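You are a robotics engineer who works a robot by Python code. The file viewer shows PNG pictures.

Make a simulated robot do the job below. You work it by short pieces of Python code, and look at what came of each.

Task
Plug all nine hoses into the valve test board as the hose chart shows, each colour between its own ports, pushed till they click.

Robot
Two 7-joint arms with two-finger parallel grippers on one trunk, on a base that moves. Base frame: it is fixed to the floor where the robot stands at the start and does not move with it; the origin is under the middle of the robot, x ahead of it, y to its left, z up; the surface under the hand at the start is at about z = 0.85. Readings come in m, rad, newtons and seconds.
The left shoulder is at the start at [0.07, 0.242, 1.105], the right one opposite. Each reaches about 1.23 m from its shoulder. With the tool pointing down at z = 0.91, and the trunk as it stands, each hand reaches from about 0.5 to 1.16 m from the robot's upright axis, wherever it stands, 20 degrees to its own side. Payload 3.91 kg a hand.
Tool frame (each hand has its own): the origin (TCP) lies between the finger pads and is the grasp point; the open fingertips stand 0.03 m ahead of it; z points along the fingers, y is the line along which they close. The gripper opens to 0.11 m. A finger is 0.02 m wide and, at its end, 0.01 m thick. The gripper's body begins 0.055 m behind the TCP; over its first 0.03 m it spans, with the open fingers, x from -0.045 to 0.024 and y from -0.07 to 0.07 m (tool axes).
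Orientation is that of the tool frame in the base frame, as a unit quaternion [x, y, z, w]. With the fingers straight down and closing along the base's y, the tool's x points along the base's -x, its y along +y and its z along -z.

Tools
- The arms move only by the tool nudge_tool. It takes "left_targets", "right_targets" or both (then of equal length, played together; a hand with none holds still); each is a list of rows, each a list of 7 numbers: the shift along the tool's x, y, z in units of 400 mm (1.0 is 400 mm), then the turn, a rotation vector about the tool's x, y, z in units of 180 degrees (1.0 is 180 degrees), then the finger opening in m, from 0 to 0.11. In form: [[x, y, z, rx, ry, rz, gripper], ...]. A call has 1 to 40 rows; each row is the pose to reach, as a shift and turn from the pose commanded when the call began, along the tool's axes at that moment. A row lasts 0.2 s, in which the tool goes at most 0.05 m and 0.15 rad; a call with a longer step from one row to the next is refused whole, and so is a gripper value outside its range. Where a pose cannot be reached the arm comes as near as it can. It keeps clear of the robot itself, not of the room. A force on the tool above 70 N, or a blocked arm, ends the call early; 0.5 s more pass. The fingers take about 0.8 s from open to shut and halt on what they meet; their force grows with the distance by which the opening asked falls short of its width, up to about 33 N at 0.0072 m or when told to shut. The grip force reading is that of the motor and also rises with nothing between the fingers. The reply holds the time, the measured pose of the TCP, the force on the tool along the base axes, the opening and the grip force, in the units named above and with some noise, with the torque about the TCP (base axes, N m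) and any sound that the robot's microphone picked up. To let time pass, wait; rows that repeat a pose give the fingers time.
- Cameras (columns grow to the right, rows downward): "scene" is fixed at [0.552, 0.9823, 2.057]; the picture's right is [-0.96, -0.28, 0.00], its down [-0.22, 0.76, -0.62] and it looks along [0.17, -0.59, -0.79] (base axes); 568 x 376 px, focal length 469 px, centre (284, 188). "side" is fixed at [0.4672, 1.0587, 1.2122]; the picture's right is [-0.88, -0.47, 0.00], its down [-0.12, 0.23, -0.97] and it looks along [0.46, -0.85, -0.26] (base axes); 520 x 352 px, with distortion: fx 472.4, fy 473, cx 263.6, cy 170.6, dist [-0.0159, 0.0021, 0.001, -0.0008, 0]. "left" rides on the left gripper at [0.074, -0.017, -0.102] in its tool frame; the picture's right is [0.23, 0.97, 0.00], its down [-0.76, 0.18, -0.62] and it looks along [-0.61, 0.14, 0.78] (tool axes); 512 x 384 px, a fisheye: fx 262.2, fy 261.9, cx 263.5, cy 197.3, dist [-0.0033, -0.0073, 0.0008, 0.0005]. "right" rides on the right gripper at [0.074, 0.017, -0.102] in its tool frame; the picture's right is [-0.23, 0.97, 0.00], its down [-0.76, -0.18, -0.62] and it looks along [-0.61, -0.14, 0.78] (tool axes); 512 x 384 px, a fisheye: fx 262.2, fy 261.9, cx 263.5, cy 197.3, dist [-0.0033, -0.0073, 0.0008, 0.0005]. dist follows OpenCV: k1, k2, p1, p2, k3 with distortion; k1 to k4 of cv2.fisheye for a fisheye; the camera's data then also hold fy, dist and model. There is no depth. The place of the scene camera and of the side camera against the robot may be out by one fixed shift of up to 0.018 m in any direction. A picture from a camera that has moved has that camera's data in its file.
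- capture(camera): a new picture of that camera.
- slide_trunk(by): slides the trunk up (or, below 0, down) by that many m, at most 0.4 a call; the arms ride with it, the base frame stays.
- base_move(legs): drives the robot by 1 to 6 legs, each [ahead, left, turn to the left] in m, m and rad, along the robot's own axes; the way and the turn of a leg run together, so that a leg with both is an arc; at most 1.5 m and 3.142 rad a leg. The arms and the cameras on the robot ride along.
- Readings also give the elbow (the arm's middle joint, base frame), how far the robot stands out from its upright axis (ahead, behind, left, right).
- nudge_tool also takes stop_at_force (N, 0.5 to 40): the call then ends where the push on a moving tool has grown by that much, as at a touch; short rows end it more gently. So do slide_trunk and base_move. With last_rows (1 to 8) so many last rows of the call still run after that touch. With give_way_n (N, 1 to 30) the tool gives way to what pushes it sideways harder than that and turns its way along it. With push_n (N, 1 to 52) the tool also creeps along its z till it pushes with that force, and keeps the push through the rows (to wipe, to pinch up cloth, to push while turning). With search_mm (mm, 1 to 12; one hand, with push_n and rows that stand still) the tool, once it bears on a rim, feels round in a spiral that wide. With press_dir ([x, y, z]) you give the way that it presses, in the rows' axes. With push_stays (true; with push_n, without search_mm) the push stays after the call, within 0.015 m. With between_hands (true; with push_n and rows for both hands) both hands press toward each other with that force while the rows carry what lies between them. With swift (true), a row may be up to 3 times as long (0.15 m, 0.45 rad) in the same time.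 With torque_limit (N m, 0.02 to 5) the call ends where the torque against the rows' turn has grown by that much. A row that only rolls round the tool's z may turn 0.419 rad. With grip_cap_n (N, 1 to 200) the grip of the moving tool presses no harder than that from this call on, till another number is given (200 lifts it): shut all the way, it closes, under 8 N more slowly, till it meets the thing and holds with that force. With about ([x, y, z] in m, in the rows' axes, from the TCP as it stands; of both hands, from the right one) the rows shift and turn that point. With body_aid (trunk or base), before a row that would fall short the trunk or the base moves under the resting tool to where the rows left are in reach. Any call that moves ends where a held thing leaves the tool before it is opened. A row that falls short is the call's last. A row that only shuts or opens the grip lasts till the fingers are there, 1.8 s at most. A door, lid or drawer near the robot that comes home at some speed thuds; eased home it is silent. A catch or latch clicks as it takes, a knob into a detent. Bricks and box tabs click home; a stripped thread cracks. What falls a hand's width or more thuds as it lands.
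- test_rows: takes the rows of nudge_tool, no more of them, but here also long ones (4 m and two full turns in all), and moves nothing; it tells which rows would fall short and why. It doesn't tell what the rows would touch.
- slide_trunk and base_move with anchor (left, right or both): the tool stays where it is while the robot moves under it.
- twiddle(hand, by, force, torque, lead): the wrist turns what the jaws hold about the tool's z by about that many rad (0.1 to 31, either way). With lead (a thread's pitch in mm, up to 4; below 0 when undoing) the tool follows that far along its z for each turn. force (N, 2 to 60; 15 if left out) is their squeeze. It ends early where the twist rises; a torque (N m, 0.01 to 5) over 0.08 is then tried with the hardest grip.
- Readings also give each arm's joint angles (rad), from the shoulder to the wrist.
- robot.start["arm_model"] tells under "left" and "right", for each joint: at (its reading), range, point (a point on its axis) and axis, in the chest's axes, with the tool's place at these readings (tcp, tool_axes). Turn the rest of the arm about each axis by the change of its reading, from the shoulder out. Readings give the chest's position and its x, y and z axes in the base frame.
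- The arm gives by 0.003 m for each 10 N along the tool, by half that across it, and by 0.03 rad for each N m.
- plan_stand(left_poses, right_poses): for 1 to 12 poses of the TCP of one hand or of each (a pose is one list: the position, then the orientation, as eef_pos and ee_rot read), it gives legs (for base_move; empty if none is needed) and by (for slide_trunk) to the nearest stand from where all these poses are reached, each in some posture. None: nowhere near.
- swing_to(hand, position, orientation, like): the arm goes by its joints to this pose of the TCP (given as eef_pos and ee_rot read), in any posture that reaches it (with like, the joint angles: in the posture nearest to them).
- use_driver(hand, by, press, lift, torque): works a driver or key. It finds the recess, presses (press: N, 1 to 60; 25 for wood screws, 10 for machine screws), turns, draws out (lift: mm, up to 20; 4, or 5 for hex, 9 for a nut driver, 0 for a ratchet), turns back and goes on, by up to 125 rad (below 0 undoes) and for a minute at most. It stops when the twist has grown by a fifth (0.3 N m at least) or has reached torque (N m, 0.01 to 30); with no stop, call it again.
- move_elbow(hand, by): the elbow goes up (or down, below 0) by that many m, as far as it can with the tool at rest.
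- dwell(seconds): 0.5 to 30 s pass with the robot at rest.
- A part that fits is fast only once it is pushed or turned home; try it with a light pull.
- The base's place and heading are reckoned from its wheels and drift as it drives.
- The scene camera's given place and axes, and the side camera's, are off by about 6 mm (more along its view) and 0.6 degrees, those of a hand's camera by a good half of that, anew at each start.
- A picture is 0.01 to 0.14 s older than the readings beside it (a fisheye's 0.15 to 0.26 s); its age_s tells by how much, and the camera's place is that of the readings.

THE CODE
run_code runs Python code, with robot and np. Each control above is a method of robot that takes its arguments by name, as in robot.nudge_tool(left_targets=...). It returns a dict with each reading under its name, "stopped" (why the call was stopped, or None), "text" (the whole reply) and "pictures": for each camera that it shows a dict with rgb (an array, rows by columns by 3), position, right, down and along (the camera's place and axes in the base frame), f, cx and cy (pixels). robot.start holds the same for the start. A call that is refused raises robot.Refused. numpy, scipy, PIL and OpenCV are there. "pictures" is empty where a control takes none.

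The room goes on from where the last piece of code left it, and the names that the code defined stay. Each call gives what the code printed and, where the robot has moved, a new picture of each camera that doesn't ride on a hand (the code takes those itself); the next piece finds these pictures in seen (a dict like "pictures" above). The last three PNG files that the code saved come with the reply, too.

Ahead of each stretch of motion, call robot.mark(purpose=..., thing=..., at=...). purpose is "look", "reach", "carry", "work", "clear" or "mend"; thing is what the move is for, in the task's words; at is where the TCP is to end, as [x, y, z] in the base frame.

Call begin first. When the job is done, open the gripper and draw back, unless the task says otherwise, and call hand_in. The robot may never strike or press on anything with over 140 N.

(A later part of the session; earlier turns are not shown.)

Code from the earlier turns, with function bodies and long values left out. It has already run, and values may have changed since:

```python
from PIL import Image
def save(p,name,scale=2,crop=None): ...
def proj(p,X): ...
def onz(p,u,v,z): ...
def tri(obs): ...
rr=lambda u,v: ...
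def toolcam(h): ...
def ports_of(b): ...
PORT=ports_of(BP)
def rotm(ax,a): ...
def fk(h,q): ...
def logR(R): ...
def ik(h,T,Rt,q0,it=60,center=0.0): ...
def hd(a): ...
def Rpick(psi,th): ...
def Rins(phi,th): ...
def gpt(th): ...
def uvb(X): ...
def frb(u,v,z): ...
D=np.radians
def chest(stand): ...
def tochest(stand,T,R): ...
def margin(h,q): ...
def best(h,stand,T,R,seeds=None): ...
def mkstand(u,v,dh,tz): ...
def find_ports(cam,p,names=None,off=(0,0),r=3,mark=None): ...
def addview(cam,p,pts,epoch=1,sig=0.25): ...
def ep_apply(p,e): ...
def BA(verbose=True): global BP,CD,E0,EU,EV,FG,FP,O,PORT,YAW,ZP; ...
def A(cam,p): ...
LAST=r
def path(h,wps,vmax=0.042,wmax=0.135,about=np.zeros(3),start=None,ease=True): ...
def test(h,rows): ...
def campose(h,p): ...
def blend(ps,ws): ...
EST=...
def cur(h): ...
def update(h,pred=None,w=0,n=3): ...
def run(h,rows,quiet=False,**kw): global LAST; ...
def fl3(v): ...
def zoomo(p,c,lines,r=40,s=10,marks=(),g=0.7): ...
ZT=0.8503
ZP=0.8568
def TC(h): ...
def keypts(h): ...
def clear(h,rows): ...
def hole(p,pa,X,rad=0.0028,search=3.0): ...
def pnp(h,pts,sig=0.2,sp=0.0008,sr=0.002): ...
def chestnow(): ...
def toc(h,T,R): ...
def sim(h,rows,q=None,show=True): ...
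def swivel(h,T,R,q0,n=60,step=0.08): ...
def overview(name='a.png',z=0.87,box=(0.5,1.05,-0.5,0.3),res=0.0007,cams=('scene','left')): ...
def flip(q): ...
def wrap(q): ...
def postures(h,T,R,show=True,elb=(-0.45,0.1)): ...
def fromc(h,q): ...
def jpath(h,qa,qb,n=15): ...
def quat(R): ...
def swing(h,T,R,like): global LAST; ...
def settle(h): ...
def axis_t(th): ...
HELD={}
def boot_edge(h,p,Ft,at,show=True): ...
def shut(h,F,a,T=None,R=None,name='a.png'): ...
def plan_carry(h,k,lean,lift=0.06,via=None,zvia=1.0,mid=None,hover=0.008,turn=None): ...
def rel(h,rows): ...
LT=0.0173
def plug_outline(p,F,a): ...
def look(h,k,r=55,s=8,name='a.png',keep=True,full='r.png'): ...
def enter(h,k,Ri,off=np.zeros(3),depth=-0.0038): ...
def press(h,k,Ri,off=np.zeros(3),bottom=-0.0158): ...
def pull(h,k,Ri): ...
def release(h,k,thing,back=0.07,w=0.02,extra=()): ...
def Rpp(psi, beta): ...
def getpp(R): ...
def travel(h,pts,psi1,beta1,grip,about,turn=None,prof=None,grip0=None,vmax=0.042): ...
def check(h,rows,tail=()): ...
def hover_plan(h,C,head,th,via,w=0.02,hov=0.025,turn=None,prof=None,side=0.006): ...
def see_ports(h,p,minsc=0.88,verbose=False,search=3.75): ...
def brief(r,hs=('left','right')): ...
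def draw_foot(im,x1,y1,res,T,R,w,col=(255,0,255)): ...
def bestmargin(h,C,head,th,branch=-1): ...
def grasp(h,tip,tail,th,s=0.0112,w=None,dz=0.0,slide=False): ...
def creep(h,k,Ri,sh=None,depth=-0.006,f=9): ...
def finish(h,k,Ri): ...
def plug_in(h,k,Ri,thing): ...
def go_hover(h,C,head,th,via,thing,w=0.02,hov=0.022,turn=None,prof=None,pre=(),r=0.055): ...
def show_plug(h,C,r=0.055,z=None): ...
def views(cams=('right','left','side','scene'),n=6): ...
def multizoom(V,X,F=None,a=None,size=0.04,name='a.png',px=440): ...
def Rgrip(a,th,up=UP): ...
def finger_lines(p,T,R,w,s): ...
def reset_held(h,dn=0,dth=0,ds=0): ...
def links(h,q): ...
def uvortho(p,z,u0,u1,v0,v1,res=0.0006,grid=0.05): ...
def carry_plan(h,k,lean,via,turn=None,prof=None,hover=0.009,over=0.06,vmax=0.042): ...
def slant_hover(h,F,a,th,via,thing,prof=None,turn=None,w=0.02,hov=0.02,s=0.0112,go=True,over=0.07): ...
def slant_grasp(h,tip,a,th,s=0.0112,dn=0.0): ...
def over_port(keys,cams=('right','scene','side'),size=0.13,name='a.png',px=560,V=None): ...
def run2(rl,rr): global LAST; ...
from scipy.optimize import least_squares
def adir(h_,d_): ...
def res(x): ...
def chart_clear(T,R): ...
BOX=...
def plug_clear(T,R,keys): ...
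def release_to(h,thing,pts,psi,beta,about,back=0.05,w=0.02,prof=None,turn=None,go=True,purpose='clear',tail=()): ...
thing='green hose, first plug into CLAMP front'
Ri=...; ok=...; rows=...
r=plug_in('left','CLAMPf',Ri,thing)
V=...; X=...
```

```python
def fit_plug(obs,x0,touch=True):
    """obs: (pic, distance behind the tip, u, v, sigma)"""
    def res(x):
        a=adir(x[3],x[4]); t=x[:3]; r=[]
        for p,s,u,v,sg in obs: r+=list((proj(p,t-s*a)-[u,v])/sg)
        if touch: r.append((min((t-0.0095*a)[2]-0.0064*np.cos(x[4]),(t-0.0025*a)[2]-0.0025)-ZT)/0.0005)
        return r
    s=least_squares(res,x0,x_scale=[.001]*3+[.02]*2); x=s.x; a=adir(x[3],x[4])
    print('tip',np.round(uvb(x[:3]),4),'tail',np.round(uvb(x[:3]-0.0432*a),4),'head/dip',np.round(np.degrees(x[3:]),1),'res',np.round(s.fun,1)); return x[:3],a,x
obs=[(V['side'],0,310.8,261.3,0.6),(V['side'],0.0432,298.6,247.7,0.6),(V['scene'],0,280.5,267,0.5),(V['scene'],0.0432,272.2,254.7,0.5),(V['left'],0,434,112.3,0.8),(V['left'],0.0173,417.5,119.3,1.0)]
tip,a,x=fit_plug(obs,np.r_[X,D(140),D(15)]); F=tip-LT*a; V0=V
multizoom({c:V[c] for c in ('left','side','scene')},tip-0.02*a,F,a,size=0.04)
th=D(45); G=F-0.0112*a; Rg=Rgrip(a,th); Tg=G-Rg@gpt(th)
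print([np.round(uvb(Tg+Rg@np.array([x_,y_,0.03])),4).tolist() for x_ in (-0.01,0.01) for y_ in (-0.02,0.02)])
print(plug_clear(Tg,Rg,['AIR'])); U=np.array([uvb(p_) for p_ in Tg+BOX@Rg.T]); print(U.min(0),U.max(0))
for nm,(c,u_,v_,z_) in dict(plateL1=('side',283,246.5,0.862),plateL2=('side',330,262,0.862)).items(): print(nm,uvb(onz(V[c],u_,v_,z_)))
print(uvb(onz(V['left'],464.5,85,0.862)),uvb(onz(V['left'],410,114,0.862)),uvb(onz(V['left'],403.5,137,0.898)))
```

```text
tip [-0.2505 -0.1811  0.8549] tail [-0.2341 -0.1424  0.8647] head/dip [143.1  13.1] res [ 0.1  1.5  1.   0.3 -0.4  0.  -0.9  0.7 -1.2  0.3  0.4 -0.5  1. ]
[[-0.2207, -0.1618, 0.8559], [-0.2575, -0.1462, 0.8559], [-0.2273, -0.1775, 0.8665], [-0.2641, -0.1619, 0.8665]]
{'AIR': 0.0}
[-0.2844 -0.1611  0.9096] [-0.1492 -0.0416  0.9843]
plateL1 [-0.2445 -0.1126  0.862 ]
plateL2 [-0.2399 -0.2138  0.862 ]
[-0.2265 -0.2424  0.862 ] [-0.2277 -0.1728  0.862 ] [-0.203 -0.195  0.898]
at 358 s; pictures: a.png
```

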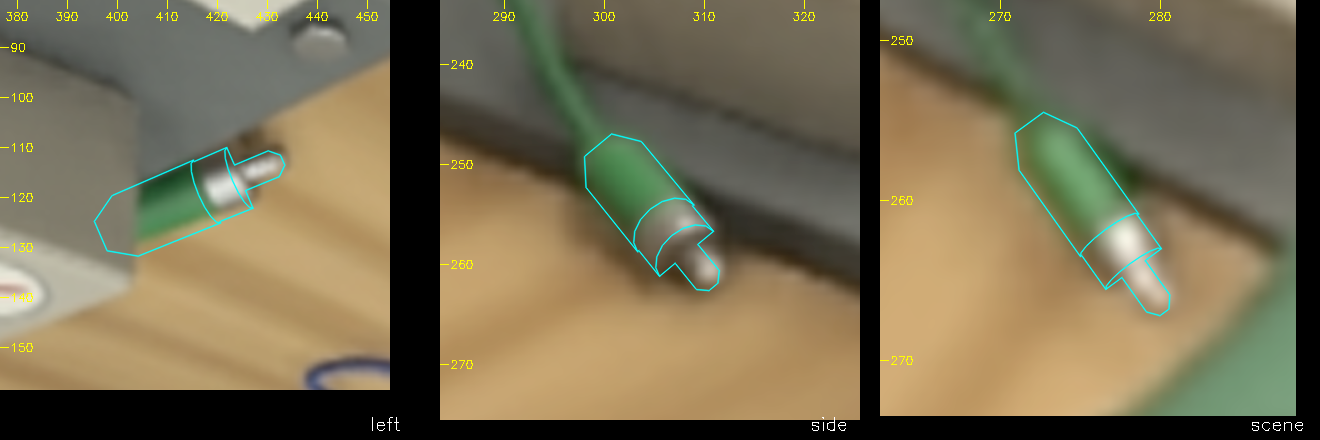

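```python
thing='green hose 3B-CLAMP front, second plug'
th=D(45); gg=gpt(th); T,R=cur('left'); p0=T+R@gg; print(uvb(p0))
Gs=F-0.017*a; print(uvb(Gs))
rows=travel('left',[frb(-0.15,-0.215,0.975),frb(-0.24,-0.19,0.96),Gs+[0,0,0.028]],D(143),D(78),0.02,gg,prof=[(0.2,0.3),(0.9,0.85),1])
ok=check('left',rows); Q,M,E=sim('left',rows,show=False); print(np.round(M.min(0),2),[plug_clear(T,R,['AIR','CLAMPf']) for T,R,_ in rows])
if ok:
    robot.mark(purpose='reach',thing=thing,at=fl3(G)); run('left',rows); settle('left')
    V=views(); multizoom(V,tip-0.02*a,F,a,size=0.04); save(V['left'],'r.png',1.5)
```

```text
[-0.1006 -0.2001  0.9486]
[-0.2375 -0.1503  0.8627]
yaw -23 pitch -60
sim end [ 1.25  0.9  -1.88  2.03  1.27 -1.32  0.81] min margin 0.05 j4 row 2 maxerr 0.0001
clear body/fingers/chart [0.062  0.0361 0.2116] [10 10 10] 11
11 rows: every row is in reach
[1.68 1.19 0.69 0.05 1.59 0.42 1.24] [{'AIR': 0.146, 'CLAMPf': 0.118}, {'AIR': 0.154, 'CLAMPf': 0.132}, {'AIR': 0.156, 'CLAMPf': 0.14}, {'AIR': 0.152, 'CLAMPf': 0.139}, {'AIR': 0.145, 'CLAMPf': 0.137}, {'AIR': 0.136, 'CLAMPf': 0.135}, {'AIR': 0.124, 'CLAMPf': 0.132}, {'AIR': 0.11, 'CLAMPf': 0.125}, {'AIR': 0.071, 'CLAMPf': 0.099}, {'AIR': 0.041, 'CLAMPf': 0.083}, {'AIR': 0.031, 'CLAMPf': 0.079}]
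left pos [0.7733 0.3296 0.9201] F [0.6, -0.3, 0.6] M [-0.04, 0.0, 0.0] w 0.02 q [ 1.24  0.9  -1.86  2.05  1.26 -1.33  0.82]
   t: 360.8
  err mm [-3.8  1.   2.4] rot [-0.001   0.0001  0.001 ]
{}
at 361 s; pictures: scene, side, a.png, r.png
```

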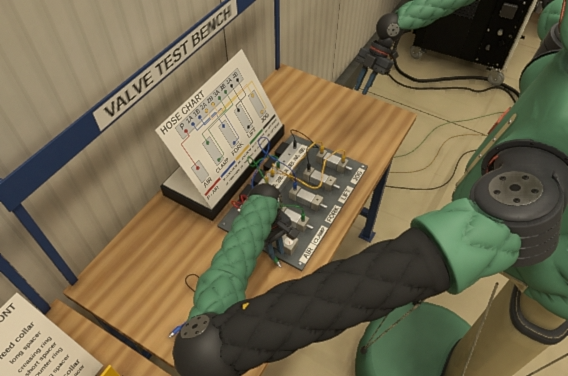

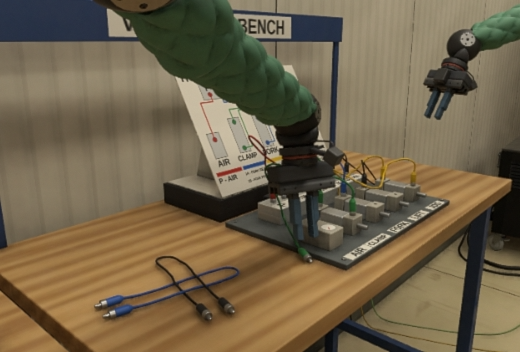

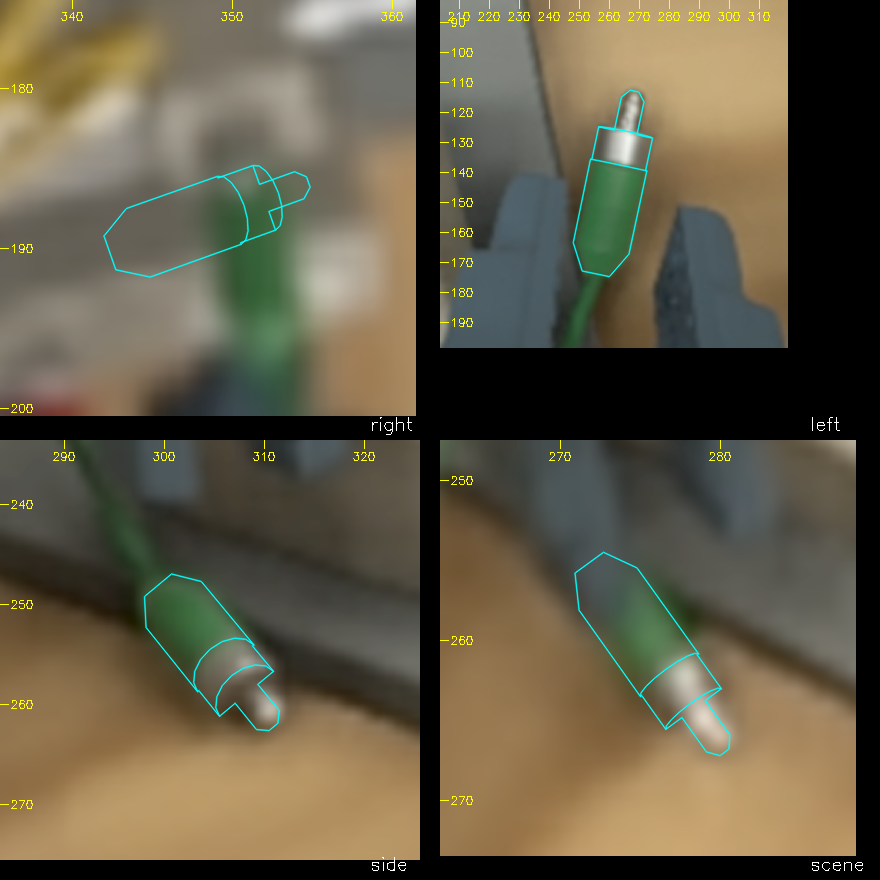

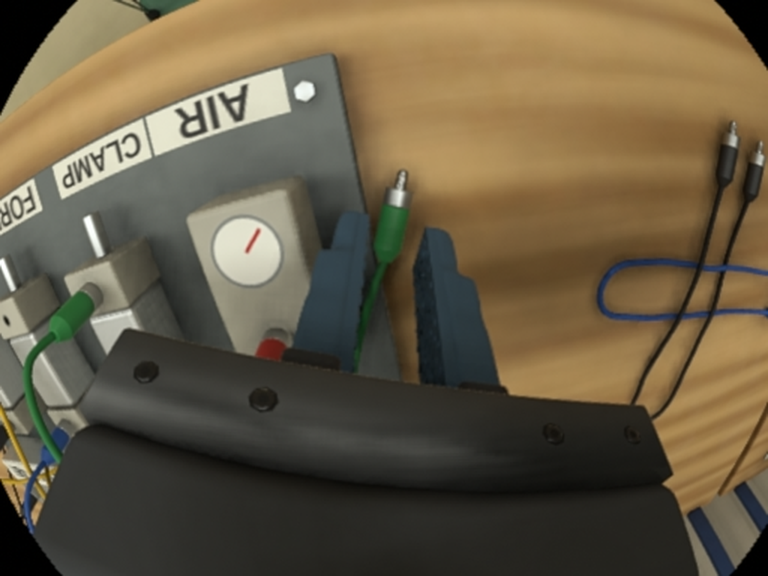

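```python
pc,e=tri([(V0['left'],464.5,85),(V['left'],333/1.5,54/1.5)]); print('plate corner',uvb(pc),e)
u0,v0,_=uvb(Gs); lc=np.array([-0.0095,0,0.03]); zl=max(pc[2],0.861)+0.0022
c0=Gs+cur('left')[1]@(lc-gg); u0,v0,_=uvb(c0); print(u0,v0,zl)
R1=Rpick(D(143),D(78)); R2=Rpick(D(143),D(60))
rows=path('left',[(frb(u0,v0,zl+0.012),R1,0.019),(frb(u0,v0,zl),R1,0.019)],about=lc,vmax=0.008)
more=[(frb(u0-0.006,v0,zl),R1),(frb(u0-0.012,v0,zl),R1),(frb(u0-0.017,v0,zl-0.003),R1),(frb(u0-0.022,v0,zl-0.0065),Rpick(D(143),D(76))),(frb(u0-0.03,v0,0.8565),Rpick(D(143),D(72))),(frb(u0-0.038,v0,0.856),Rpick(D(143),D(66))),(frb(u0-0.044,v0,0.8555),Rpick(D(143),D(61))),(frb(u0-0.046,v0,0.8555),R2)]
rows+=[(P-R_@lc,R_,0.019) for P,R_ in more]
ok=check('left',rows); print([plug_clear(T,R,['AIR'])['AIR'] for T,R,_ in rows])
print([round(float(max(uvb(T+R@np.array([x_,y_,0.03]))[0] for x_ in(-.01,.01) for y_ in(-.0195,.0195))),3) for T,R,_ in rows])
if ok and abs(pc[2]-0.862)<0.003:
    robot.mark(purpose='reach',thing=thing,at=fl3(rows[-1][0])); run('left',rows,stop_at_force=6); settle('left')
    V=views(); T,R=cur('left'); multizoom(V,T+R@gg,size=0.04); save(V['left'],'r.png',1.5)
```

```text
plate corner [-0.2307 -0.2388  0.8584] [array([-0.5, -0. ]), array([ 0.3, -0.5])]
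-0.23638495502130719 -0.14767912595945526 0.8632
sim end [ 1.23  0.84 -1.9   1.83  1.5  -1.49  0.64] min margin 0.48 j4 row 0 maxerr 0.0001
clear body/fingers/chart [0.0114 0.0053 0.1335] [12 12 12] 13
13 rows: every row is in reach
[0.03, 0.024, 0.017, 0.011, 0.009, 0.009, 0.008, 0.004, 0.001, 0.006, 0.013, 0.018, 0.02]
[-0.218, -0.218, -0.218, -0.218, -0.218, -0.224, -0.23, -0.235, -0.24, -0.248, -0.256, -0.262, -0.264]
at 361 s; pictures: scene, side
```

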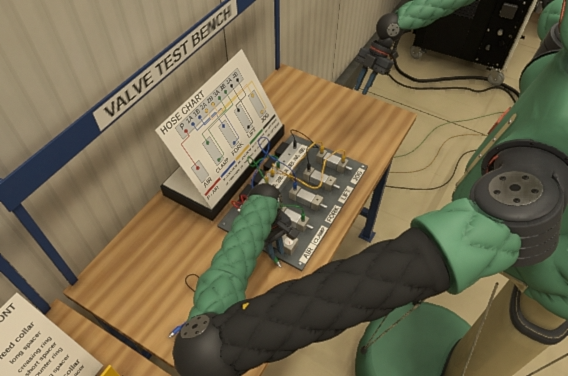

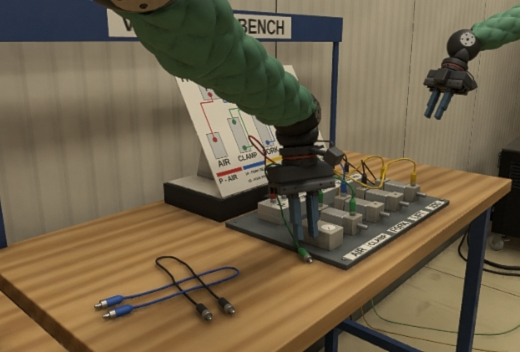

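```python
zl=0.8608; Rb=lambda b: Rpick(D(143),D(b)); R1=Rb(85)
rows=path('left',[(frb(u0,v0,zl+0.014),R1,0.019),(frb(u0,v0,zl),R1,0.019)],about=lc,vmax=0.008)
more=[(0.007,zl,85),(0.014,zl,85),(0.022,0.858,85),(0.031,0.857,83),(0.039,0.8565,77),(0.045,0.856,70),(0.048,0.8555,64),(0.049,0.8555,60)]
rows+=[(frb(u0-d,v0,z)-Rb(b)@lc,Rb(b),0.019) for d,z,b in more]
ok=check('left',rows); cl=[plug_clear(T,R,['AIR'])['AIR'] for T,R,_ in rows]; print(cl)
if ok and min(cl)>0.006:
    robot.mark(purpose='reach',thing=thing,at=fl3(rows[-1][0])); run('left',rows,stop_at_force=6); settle('left')
    V=views(); T,R=cur('left'); multizoom(V,T+R@gg,size=0.04); save(V['left'],'r.png',1.5)
```

```text
sim end [ 1.24  0.84 -1.91  1.83  1.5  -1.49  0.64] min margin 0.45 j4 row 1 maxerr 0.0002
clear body/fingers/chart [0.0114 0.0053 0.1335] [12 12 12] 13
13 rows: every row is in reach
[0.031, 0.026, 0.019, 0.013, 0.01, 0.01, 0.01, 0.007, 0.008, 0.014, 0.019, 0.022, 0.023]
left pos [0.777  0.3305 0.8933] F [-1.7, 1.4, 3.8] M [-0.03, 0.05, -0.05] w 0.02 q [ 1.18  0.92 -1.86  2.05  1.11 -1.23  0.85]
   t: 363.0 ; stopped in row 7 (left hand): the force on the tool changed by as much as was asked; the commanded pose now lies on the row's line, as far along as the tool got
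  err mm [-19.6 -39.3   6.8] rot [-0.2589 -0.3527  0.0024]
{}
at 363 s; pictures: scene, side, a.png, r.png
```

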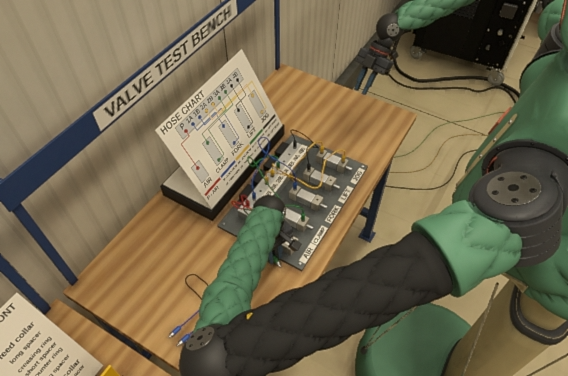

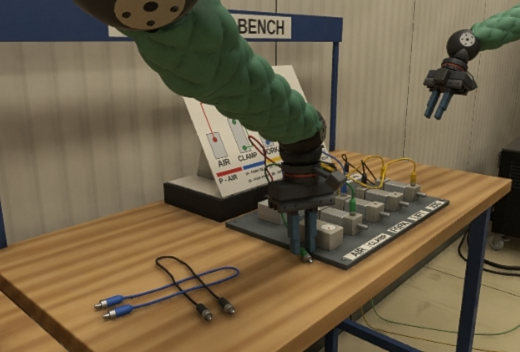

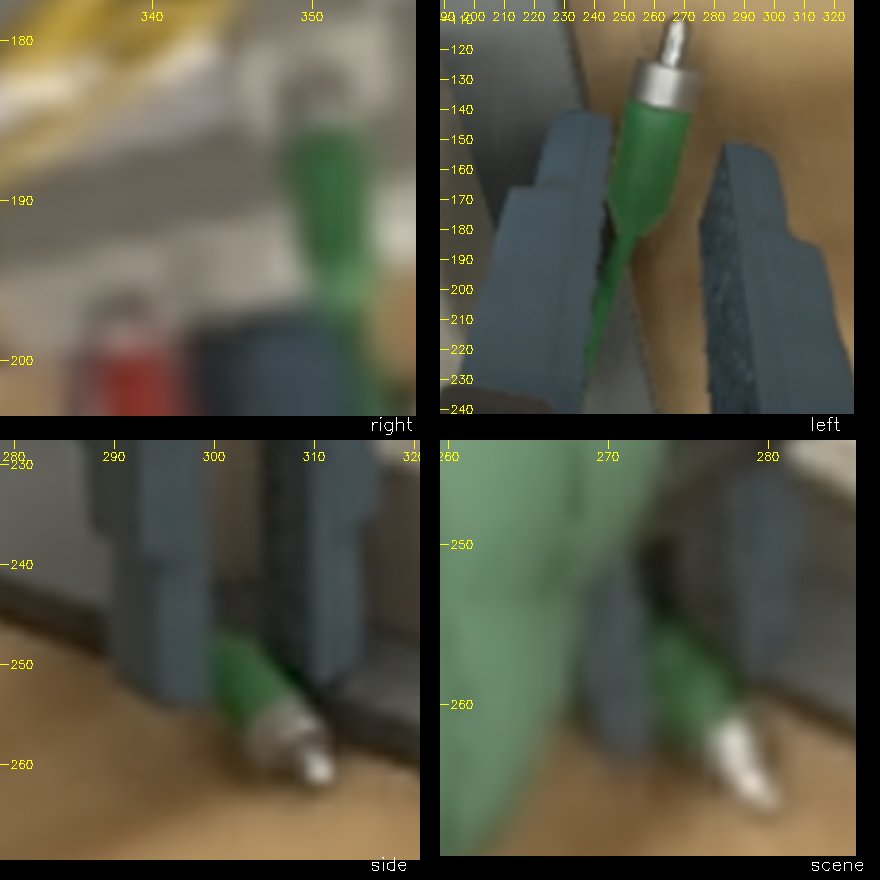

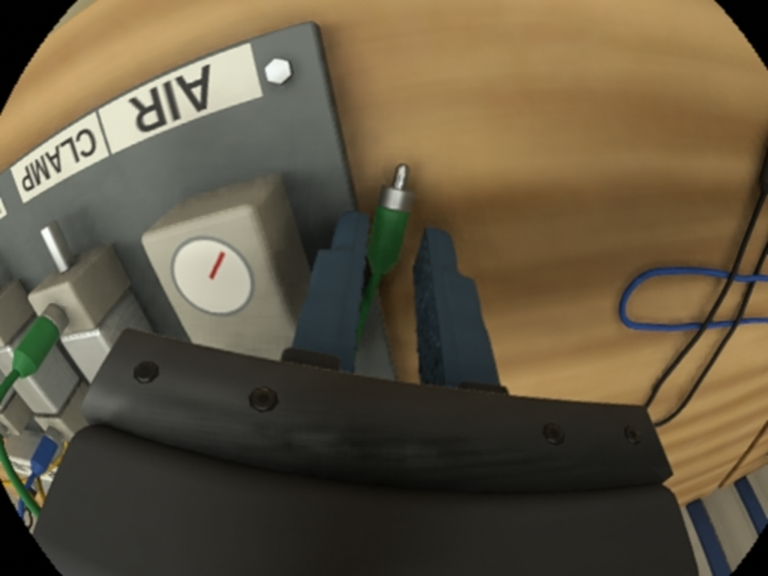

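```python
T,R=cur('left'); uc,vc,zc=uvb(T+R@lc); print(uc,vc,zc); zl=zc+0.002
more=[(uc,zl,85),(uc-0.006,zl,85),(u0-0.014,zl,85),(u0-0.019,zl-0.001,85),(u0-0.025,0.86,85),(u0-0.032,0.858,83),(u0-0.039,0.857,77),(u0-0.045,0.8565,70),(u0-0.048,0.856,64),(u0-0.049,0.856,60)]
rows=[(frb(u_,v0,z)-Rb(b)@lc,Rb(b),0.02) for u_,z,b in more]
print([plug_clear(T,R,['AIR'])['AIR'] for T,R,_ in rows])
run('left',rows,stop_at_force=7); settle('left')
V=views(); T,R=cur('left'); multizoom(V,T+R@gg,size=0.04); save(V['left'],'r.png',1.5)
```

```text
-0.2373460450640554 -0.1446030586545328 0.8623420272305716
[0.014, 0.014, 0.014, 0.013, 0.01, 0.01, 0.014, 0.019, 0.022, 0.023]
left pos [0.7795 0.3532 0.8929] F [0.5, -1.2, 4.3] M [-0.07, 0.0, 0.0] w 0.0198 q [ 1.18  0.97 -1.86  2.05  1.12 -1.21  0.8 ]
   t: 365.0 ; stopped in row 6 (left hand): the force on the tool changed by as much as was asked; the commanded pose now lies on the row's line, as far along as the tool got
  err mm [-16.9 -16.4   5.9] rot [-0.2692 -0.349   0.0021]
{}
at 365 s; pictures: scene, side, a.png, r.png
```

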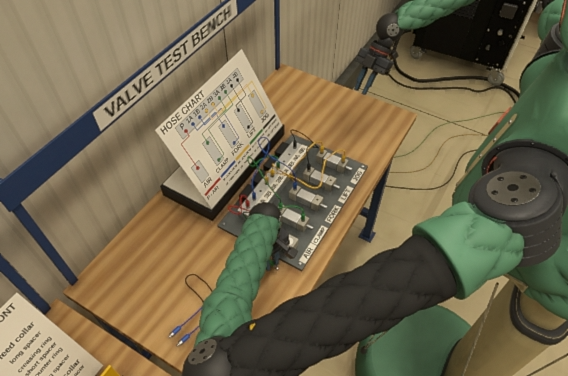

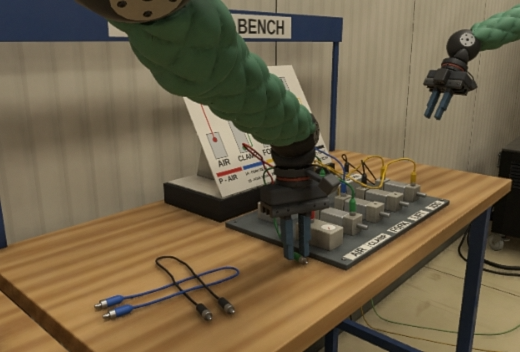

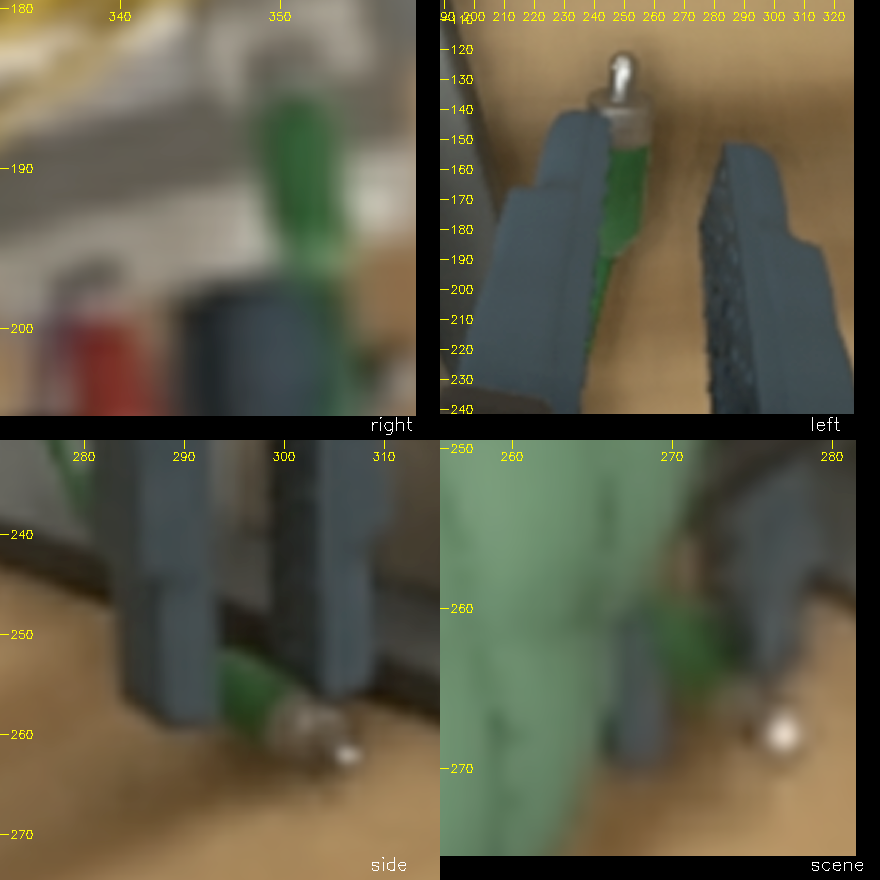

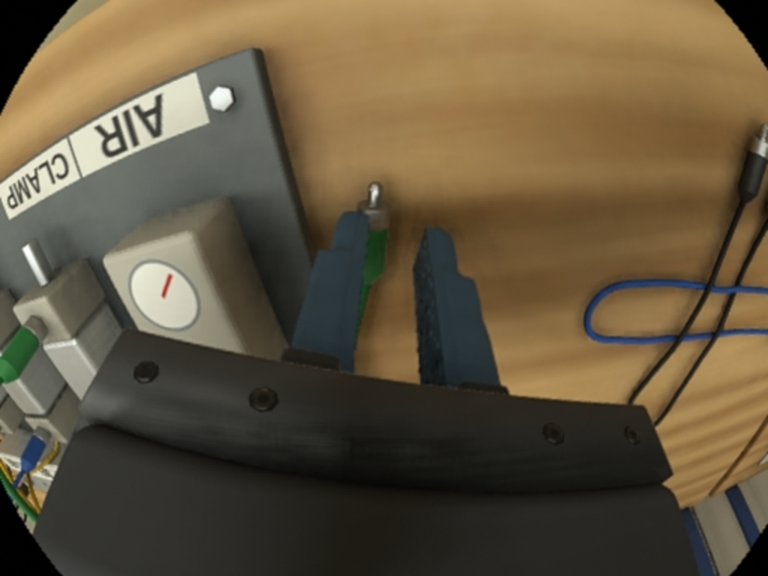

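```python
tip=onz(V['left'],249.8,121,ZP); tail=onz(V['left'],246.5,189.5,ZP); a=tip-tail; L=np.linalg.norm(a); a/=L; F=tip-LT*a
print(uvb(tip),uvb(tail),L,np.degrees(np.arctan2(a[1],a[0])))
T,R=cur('left'); print(uvb(T+R@lc),'plug in tool',R.T@(tip-T),R.T@(tail-T))
print('plate edge',[np.round(uvb(onz(V['left'],u_/1.5,v_/1.5,0.862)),4) for u_,v_ in ((253,50),(280,165),(304,265))])
im=zoomo(V['left'],(245,160),plug_outline(V['left'],F,a),r=55,s=8); Image.fromarray(im).save('a.png')
```

```text
[-0.2616 -0.1791  0.8571] [-0.2508 -0.1354  0.8571] 0.04507266836389069 152.23642017637786
[-0.2599 -0.1476  0.862 ] plug in tool [ 0.0197 -0.0108  0.0374] [-0.0246 -0.0036  0.0337]
plate edge [array([-0.2308, -0.2373,  0.862 ]), array([-0.2299, -0.1939,  0.862 ]), array([-0.2274, -0.1522,  0.862 ])]
at 365 s; pictures: a.png
```

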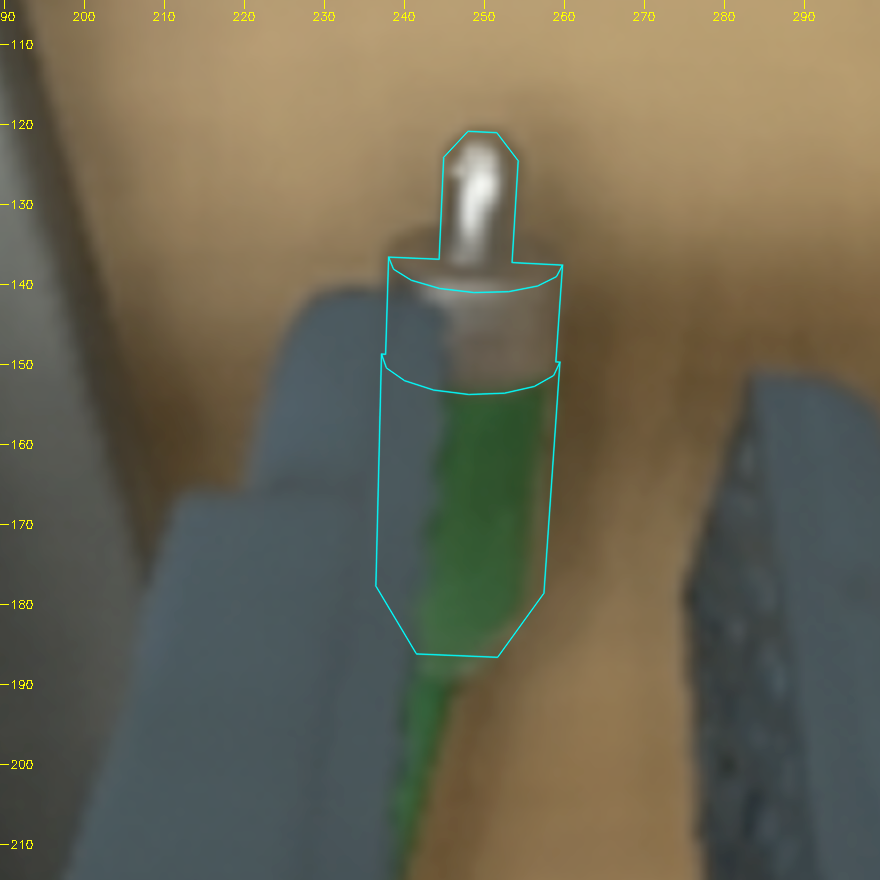

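```python
Rb=lambda b,p_=149: Rpick(D(p_),D(b))
more=[(-0.2595,0.8648,85,144),(-0.2555,0.8648,85,148),(-0.2545,0.8635,85,149),(-0.2545,0.860,85,149),(-0.255,0.857,85,149),(-0.262,0.8562,85,148),(-0.27,0.8558,83,146),(-0.278,0.8555,77,145),(-0.284,0.855,70,144),(-0.288,0.8545,64,144),(-0.29,0.8545,58,144)]
rows=[(frb(u_,-0.147,z)-Rb(b,p_)@lc,Rb(b,p_),0.02) for u_,z,b,p_ in more]
cl=[plug_clear(T,R,['AIR'])['AIR'] for T,R,_ in rows]; print(cl)
run('left',rows,stop_at_force=9); settle('left')
V=views(); T,R=cur('left'); multizoom(V,T+R@gg,size=0.04,name='b.png'); show_plug('left',T+R@gg)
```

```text
[0.014, 0.014, 0.013, 0.01, 0.007, 0.008, 0.012, 0.019, 0.023, 0.027, 0.029]
left pos [0.7977 0.3716 0.8809] F [0.2, -0.1, -0.6] M [0.01, 0.0, 0.0] w 0.0195 q [ 1.21  0.84 -1.88  1.81  1.51 -1.52  0.63]
   t: 368.0
  err mm [-2.  -1.7 -3.5] rot [-0.0013  0.0019 -0.0017]
{}
at 368 s; pictures: scene, side, b.png, a.png, r.png
```

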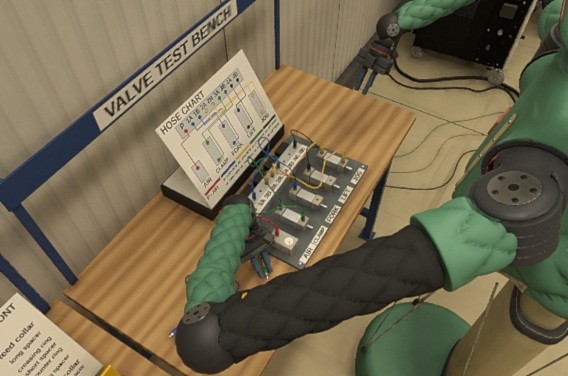

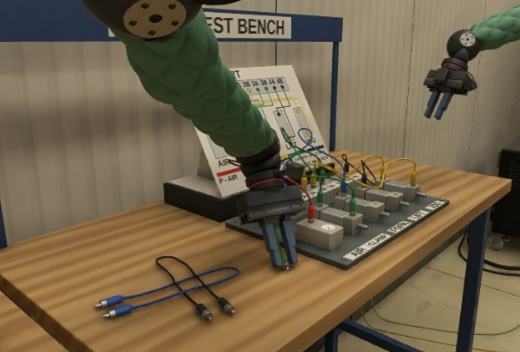

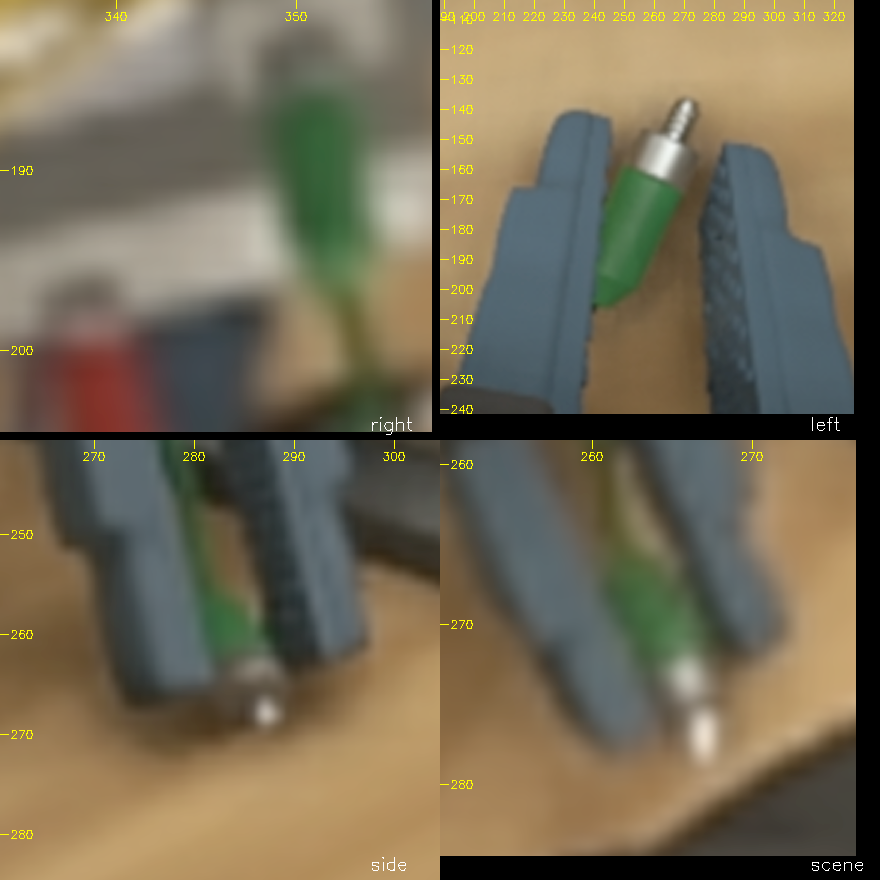

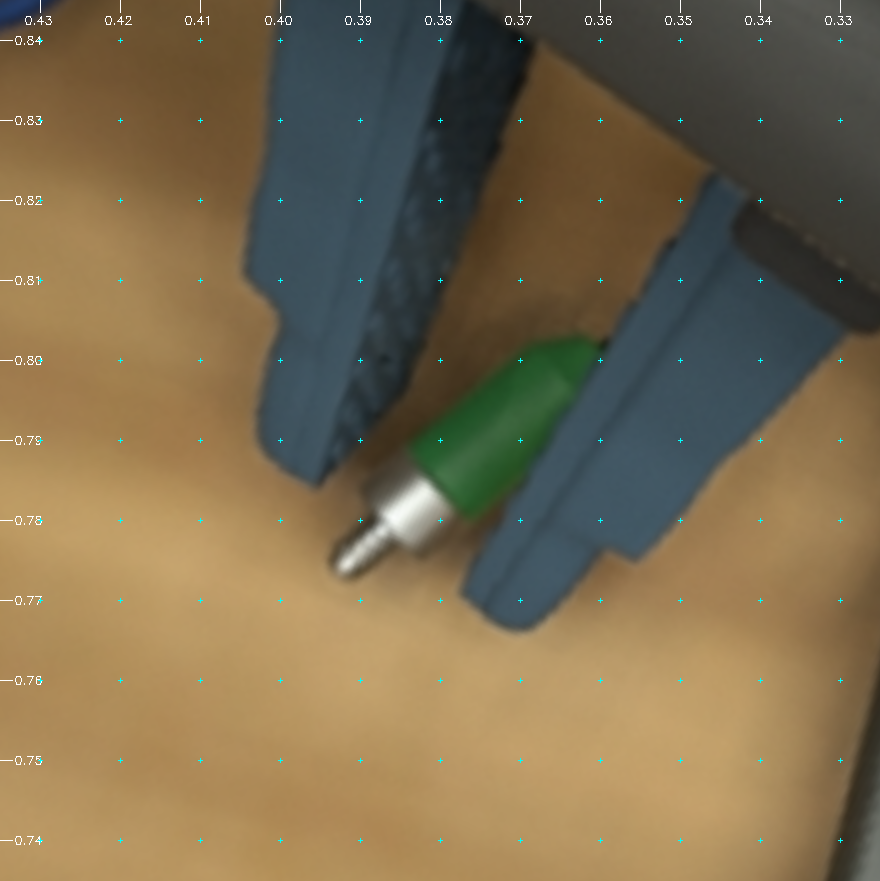

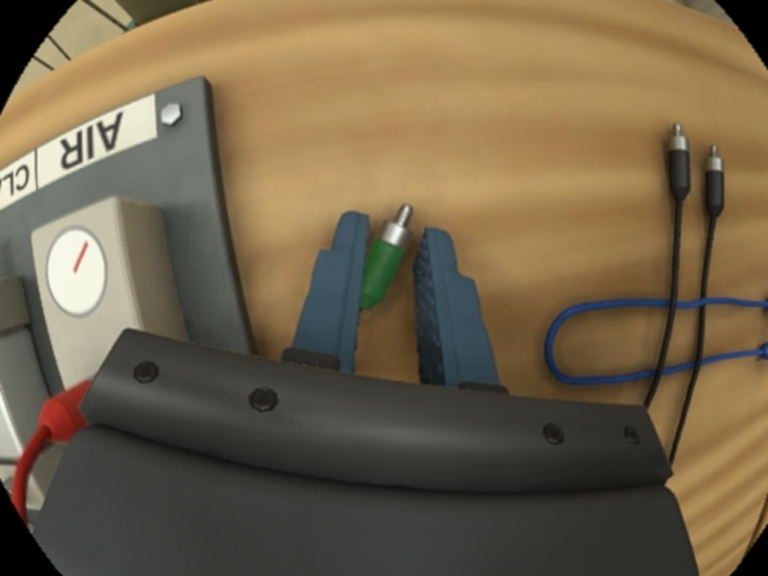

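```python
obs=[(V['side'],0,287.3,268.3,0.7),(V['scene'],0,267,279,0.5),(V['scene'],0.0432,261.4,265.6,0.5),(V['left'],0,271.7,136.3,0.5),(V['left'],0.0432,241.8,205.5,1.0)]
tip,a,x=fit_plug(obs,np.r_[0.773,0.393,ZP,D(131),D(3)]); F=tip-LT*a
multizoom({c:V[c] for c in ('left','side','scene')},tip-0.02*a,F,a,size=0.03,px=520)
th=D(48); a_=adir(D(141),x[4]); G=F-0.0112*a; Rg=Rgrip(a_,th); Tg=G-Rg@gpt(th); T,R=cur('left')
print(plug_clear(Tg,Rg,['AIR']),'move in tool',np.round(R.T@(G-(T+R@gpt(th)))*1e3,1),'low',(Tg+Rg@lc)[2]); U=np.array([uvb(p_) for p_ in Tg+BOX@Rg.T]); m=(U[:,0]>-0.21)&(U[:,1]<-0.10); print(U[m,2].min() if m.any() else None)
```

```text
tip [-0.2998 -0.1687  0.8564] tail [-0.2753 -0.1332  0.8577] head/dip [131.5   1.7] res [ 0.4  0.9  1.2 -1.8  0.5  0.   0.4  0.2  0.2  0.  -0. ]
{'AIR': 0.02} move in tool [-4.1 -2.6 -3.7] low 0.8519367186644278
0.9001210702139597
at 368 s; pictures: a.png
```

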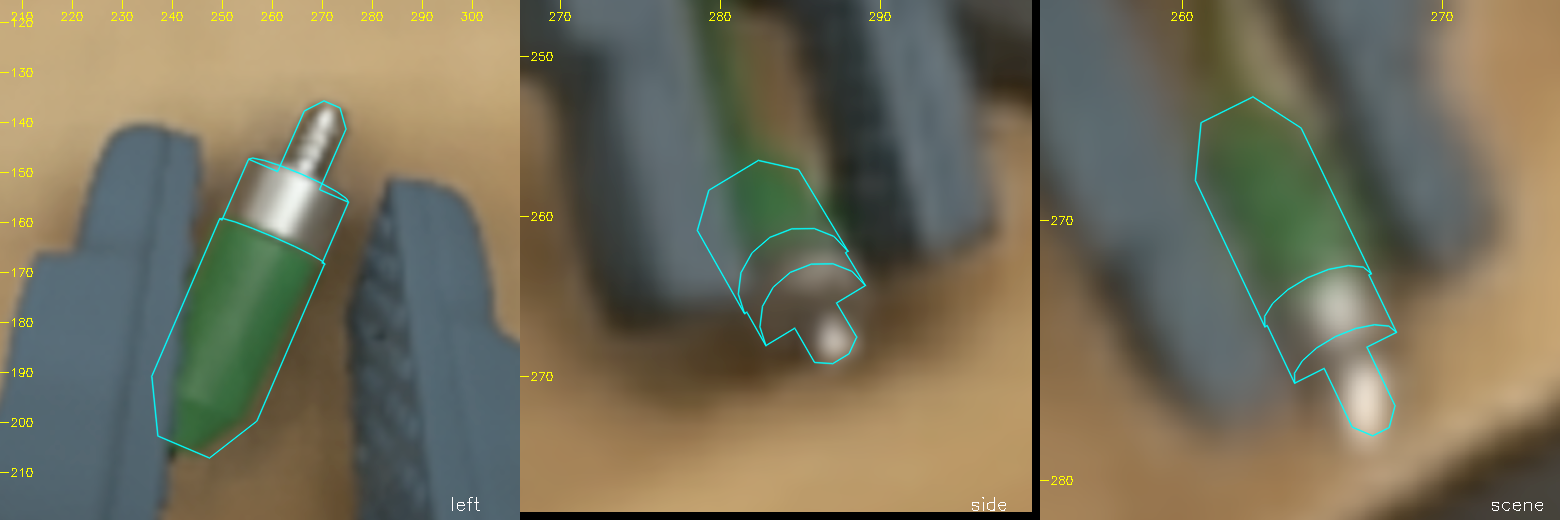

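```python
th=D(51); gg=gpt(th); a_=adir(D(143),0); Rg=Rgrip(a_,th); G=F-0.0112*a+0.003*Rg[:,1]; G[2]=ZT+0.0053+0.0012; Tg=G-Rg@gg
U=np.array([uvb(p_) for p_ in Tg+BOX@Rg.T]); m=(U[:,0]>-0.208)&(U[:,1]<-0.10); print(plug_clear(Tg,Rg,['AIR']),U[m,2].min() if m.any() else None)
rows=path('left',[(G,Rg,0.02)],about=gg,vmax=0.004,wmax=0.06); run('left',rows,stop_at_force=6)
T,R=cur('left'); e=G-(T+R@gg); print(np.round(e*1e3,1),LAST['stopped'])
if not LAST['stopped'] and LAST['left_ft_force'][2]<2.5:
    F_=G+0.0112*a_; F_[2]=ZP
    shut('left',F_,a_); H=HELD['left']; H['tip']=H['Ft']+LT*H['at']; print(H,np.degrees(H['th']))
    V=over_port(['3B'],cams=('right','scene','side'),size=0.13,name='r.png')
```

```text
{'AIR': 0.025} 0.9138403025282115
left pos [0.8046 0.3679 0.8822] F [0.8, 0.1, 0.5] M [0.0, -0.04, -0.02] w 0.0196 q [ 1.21  0.79 -1.88  1.74  1.59 -1.62  0.61]
   t: 369.6
  err mm [0.5 0.6 1.3] rot [ 0.0059 -0.0029  0.0052]
[-0.2 -0.2 -0.5] None
left pos [0.805  0.3674 0.882 ] F [0.5, 0.0, 0.2] M [0.0, -0.03, 0.0] w 0.012 q [ 1.21  0.79 -1.88  1.74  1.59 -1.62  0.61]
   t: 370.6
  err mm [1.3 0.7 0.3] rot [ 0.0061 -0.001   0.0015]
{}
ds 0.0014 axis over low corner 0.0051 edge ahead of low corner 0.0128
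{'Ft': array([0.0036, 0.    , 0.0341]), 'at': array([0.7763, 0.    , 0.6304]), 'th': np.float64(0.8887524025066155), 'tip': array([0.0171, 0.    , 0.045 ])} 50.92176169574123
at 371 s; pictures: scene, side, a.png, r.png
```

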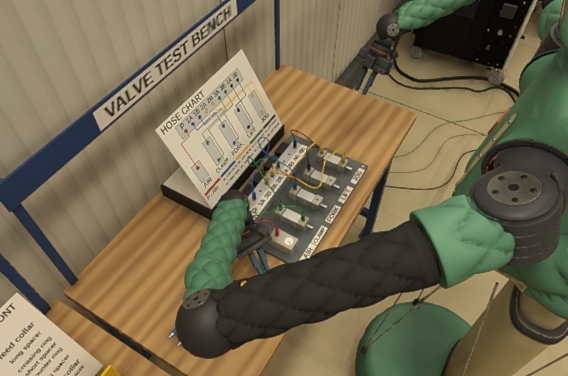

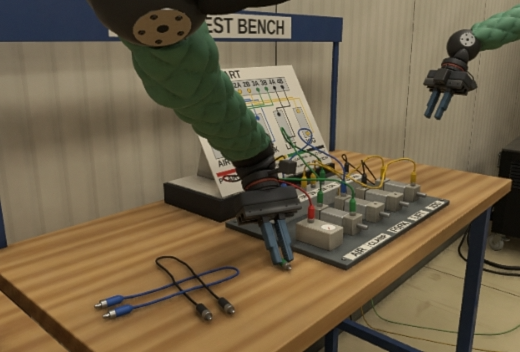

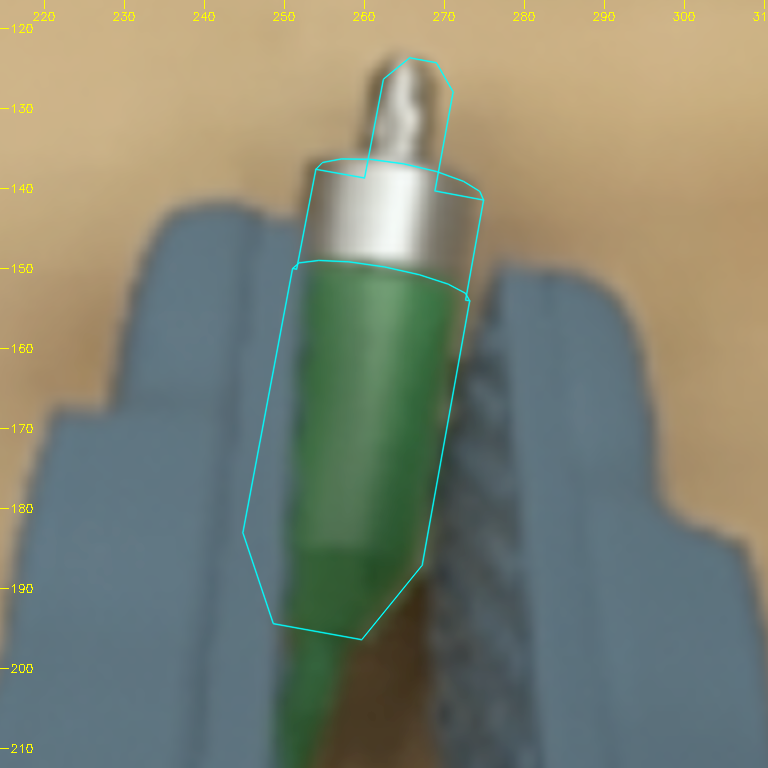

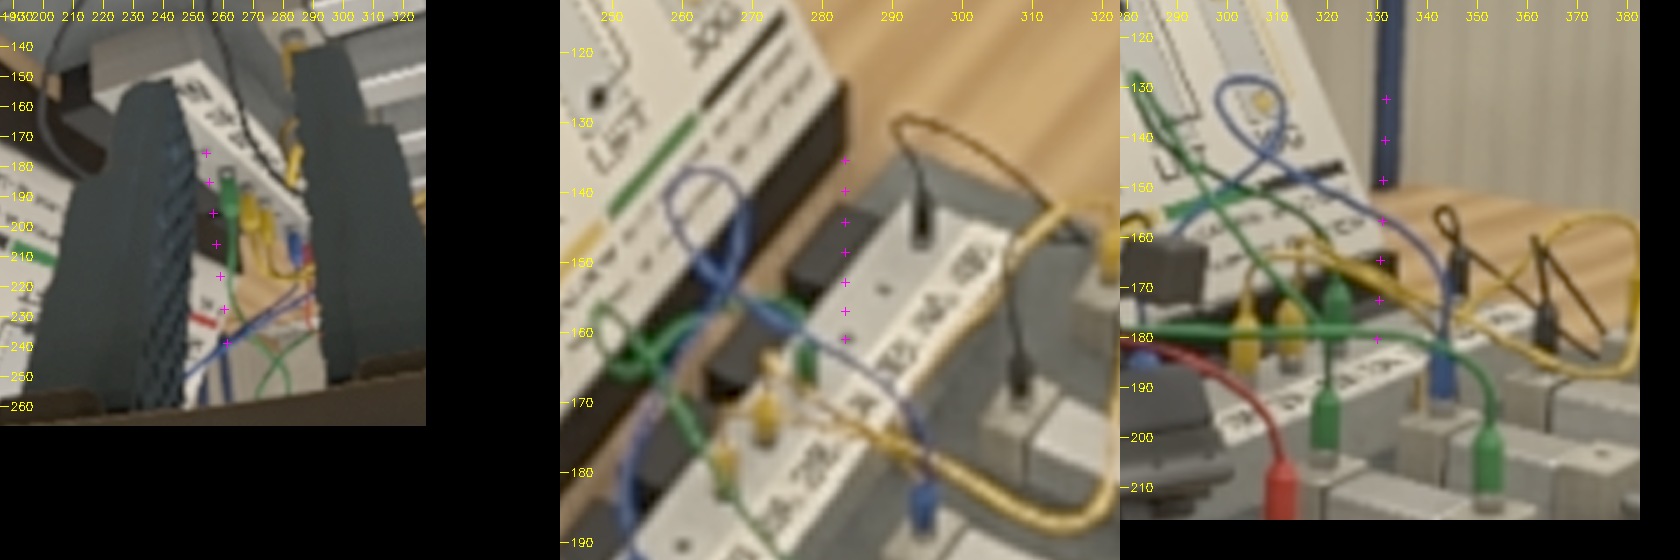

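```python
H['tip'][1]-=0.0005; H['Ft'][1]-=0.0003
thing='green hose, second plug into 3B'
rows,Ri,ok=carry_plan('left','3B',-12,[(0,0.005,0.06),frb(-0.25,-0.14,1.07),frb(-0.06,-0.10,1.12),frb(0.065,-0.02,1.08)],prof=[0.03,0.3,0.7,0.97,1,1],over=0.09)
Q,M,E=sim('left',rows,show=False); print(np.round(M.min(0),2),plug_clear(PORT['3B']+[0,0,-0.012]-Ri@H['tip'],Ri,['LIFTr','FORKr','JOGr']),np.round([uvb(x) for x in links('left',Q[-1])[3:]],3).tolist())
if ok:
    robot.mark(purpose='carry',thing=thing,at=fl3(rows[-1][0])); run('left',rows); settle('left'); look('left','3B')
    V=views(); T,R=EST['left']; H=HELD['left']
    multizoom(V,PORT['3B']+[0,0,0.015],T+R@H['Ft'],R@H['at'],size=0.035,name='b.png')
```

```text
yaw 11 pitch 90
sim end [ 1.14  0.43 -1.89  1.9   0.07 -1.27  1.72] min margin 0.20 j4 row 10 maxerr 0.0002
clear body/fingers/chart [0.0172 0.0219 0.0831] [ 0 19 19] 20
23 rows: every row is in reach
[1.51 0.84 0.69 0.2  1.26 0.36 1.3 ] {'LIFTr': 0.011, 'FORKr': 0.02, 'JOGr': 0.055} [[-0.44, -0.167, 1.225], [-0.29, -0.146, 1.162], [0.036, -0.168, 1.068], [0.044, -0.126, 1.034], [0.066, -0.024, 0.949]]
left pos [0.824  0.0041 0.952 ] F [0.7, 0.6, 0.2] M [0.02, 0.01, -0.01] w 0.0119 q [ 1.16  0.44 -1.86  1.95  0.1  -1.29  1.69]
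   t: 375.1
  err mm [-2.1  0.4  3.5] rot [ 0.0054  0.0044 -0.0059]
{'1B': array([ 1.1, -0.2])}
{'1B': array([ 1.1, -0.2])}
tip mm [-2.4  0.5 12.4]
at 375 s; pictures: scene, side, a.png, r.png, b.png
```

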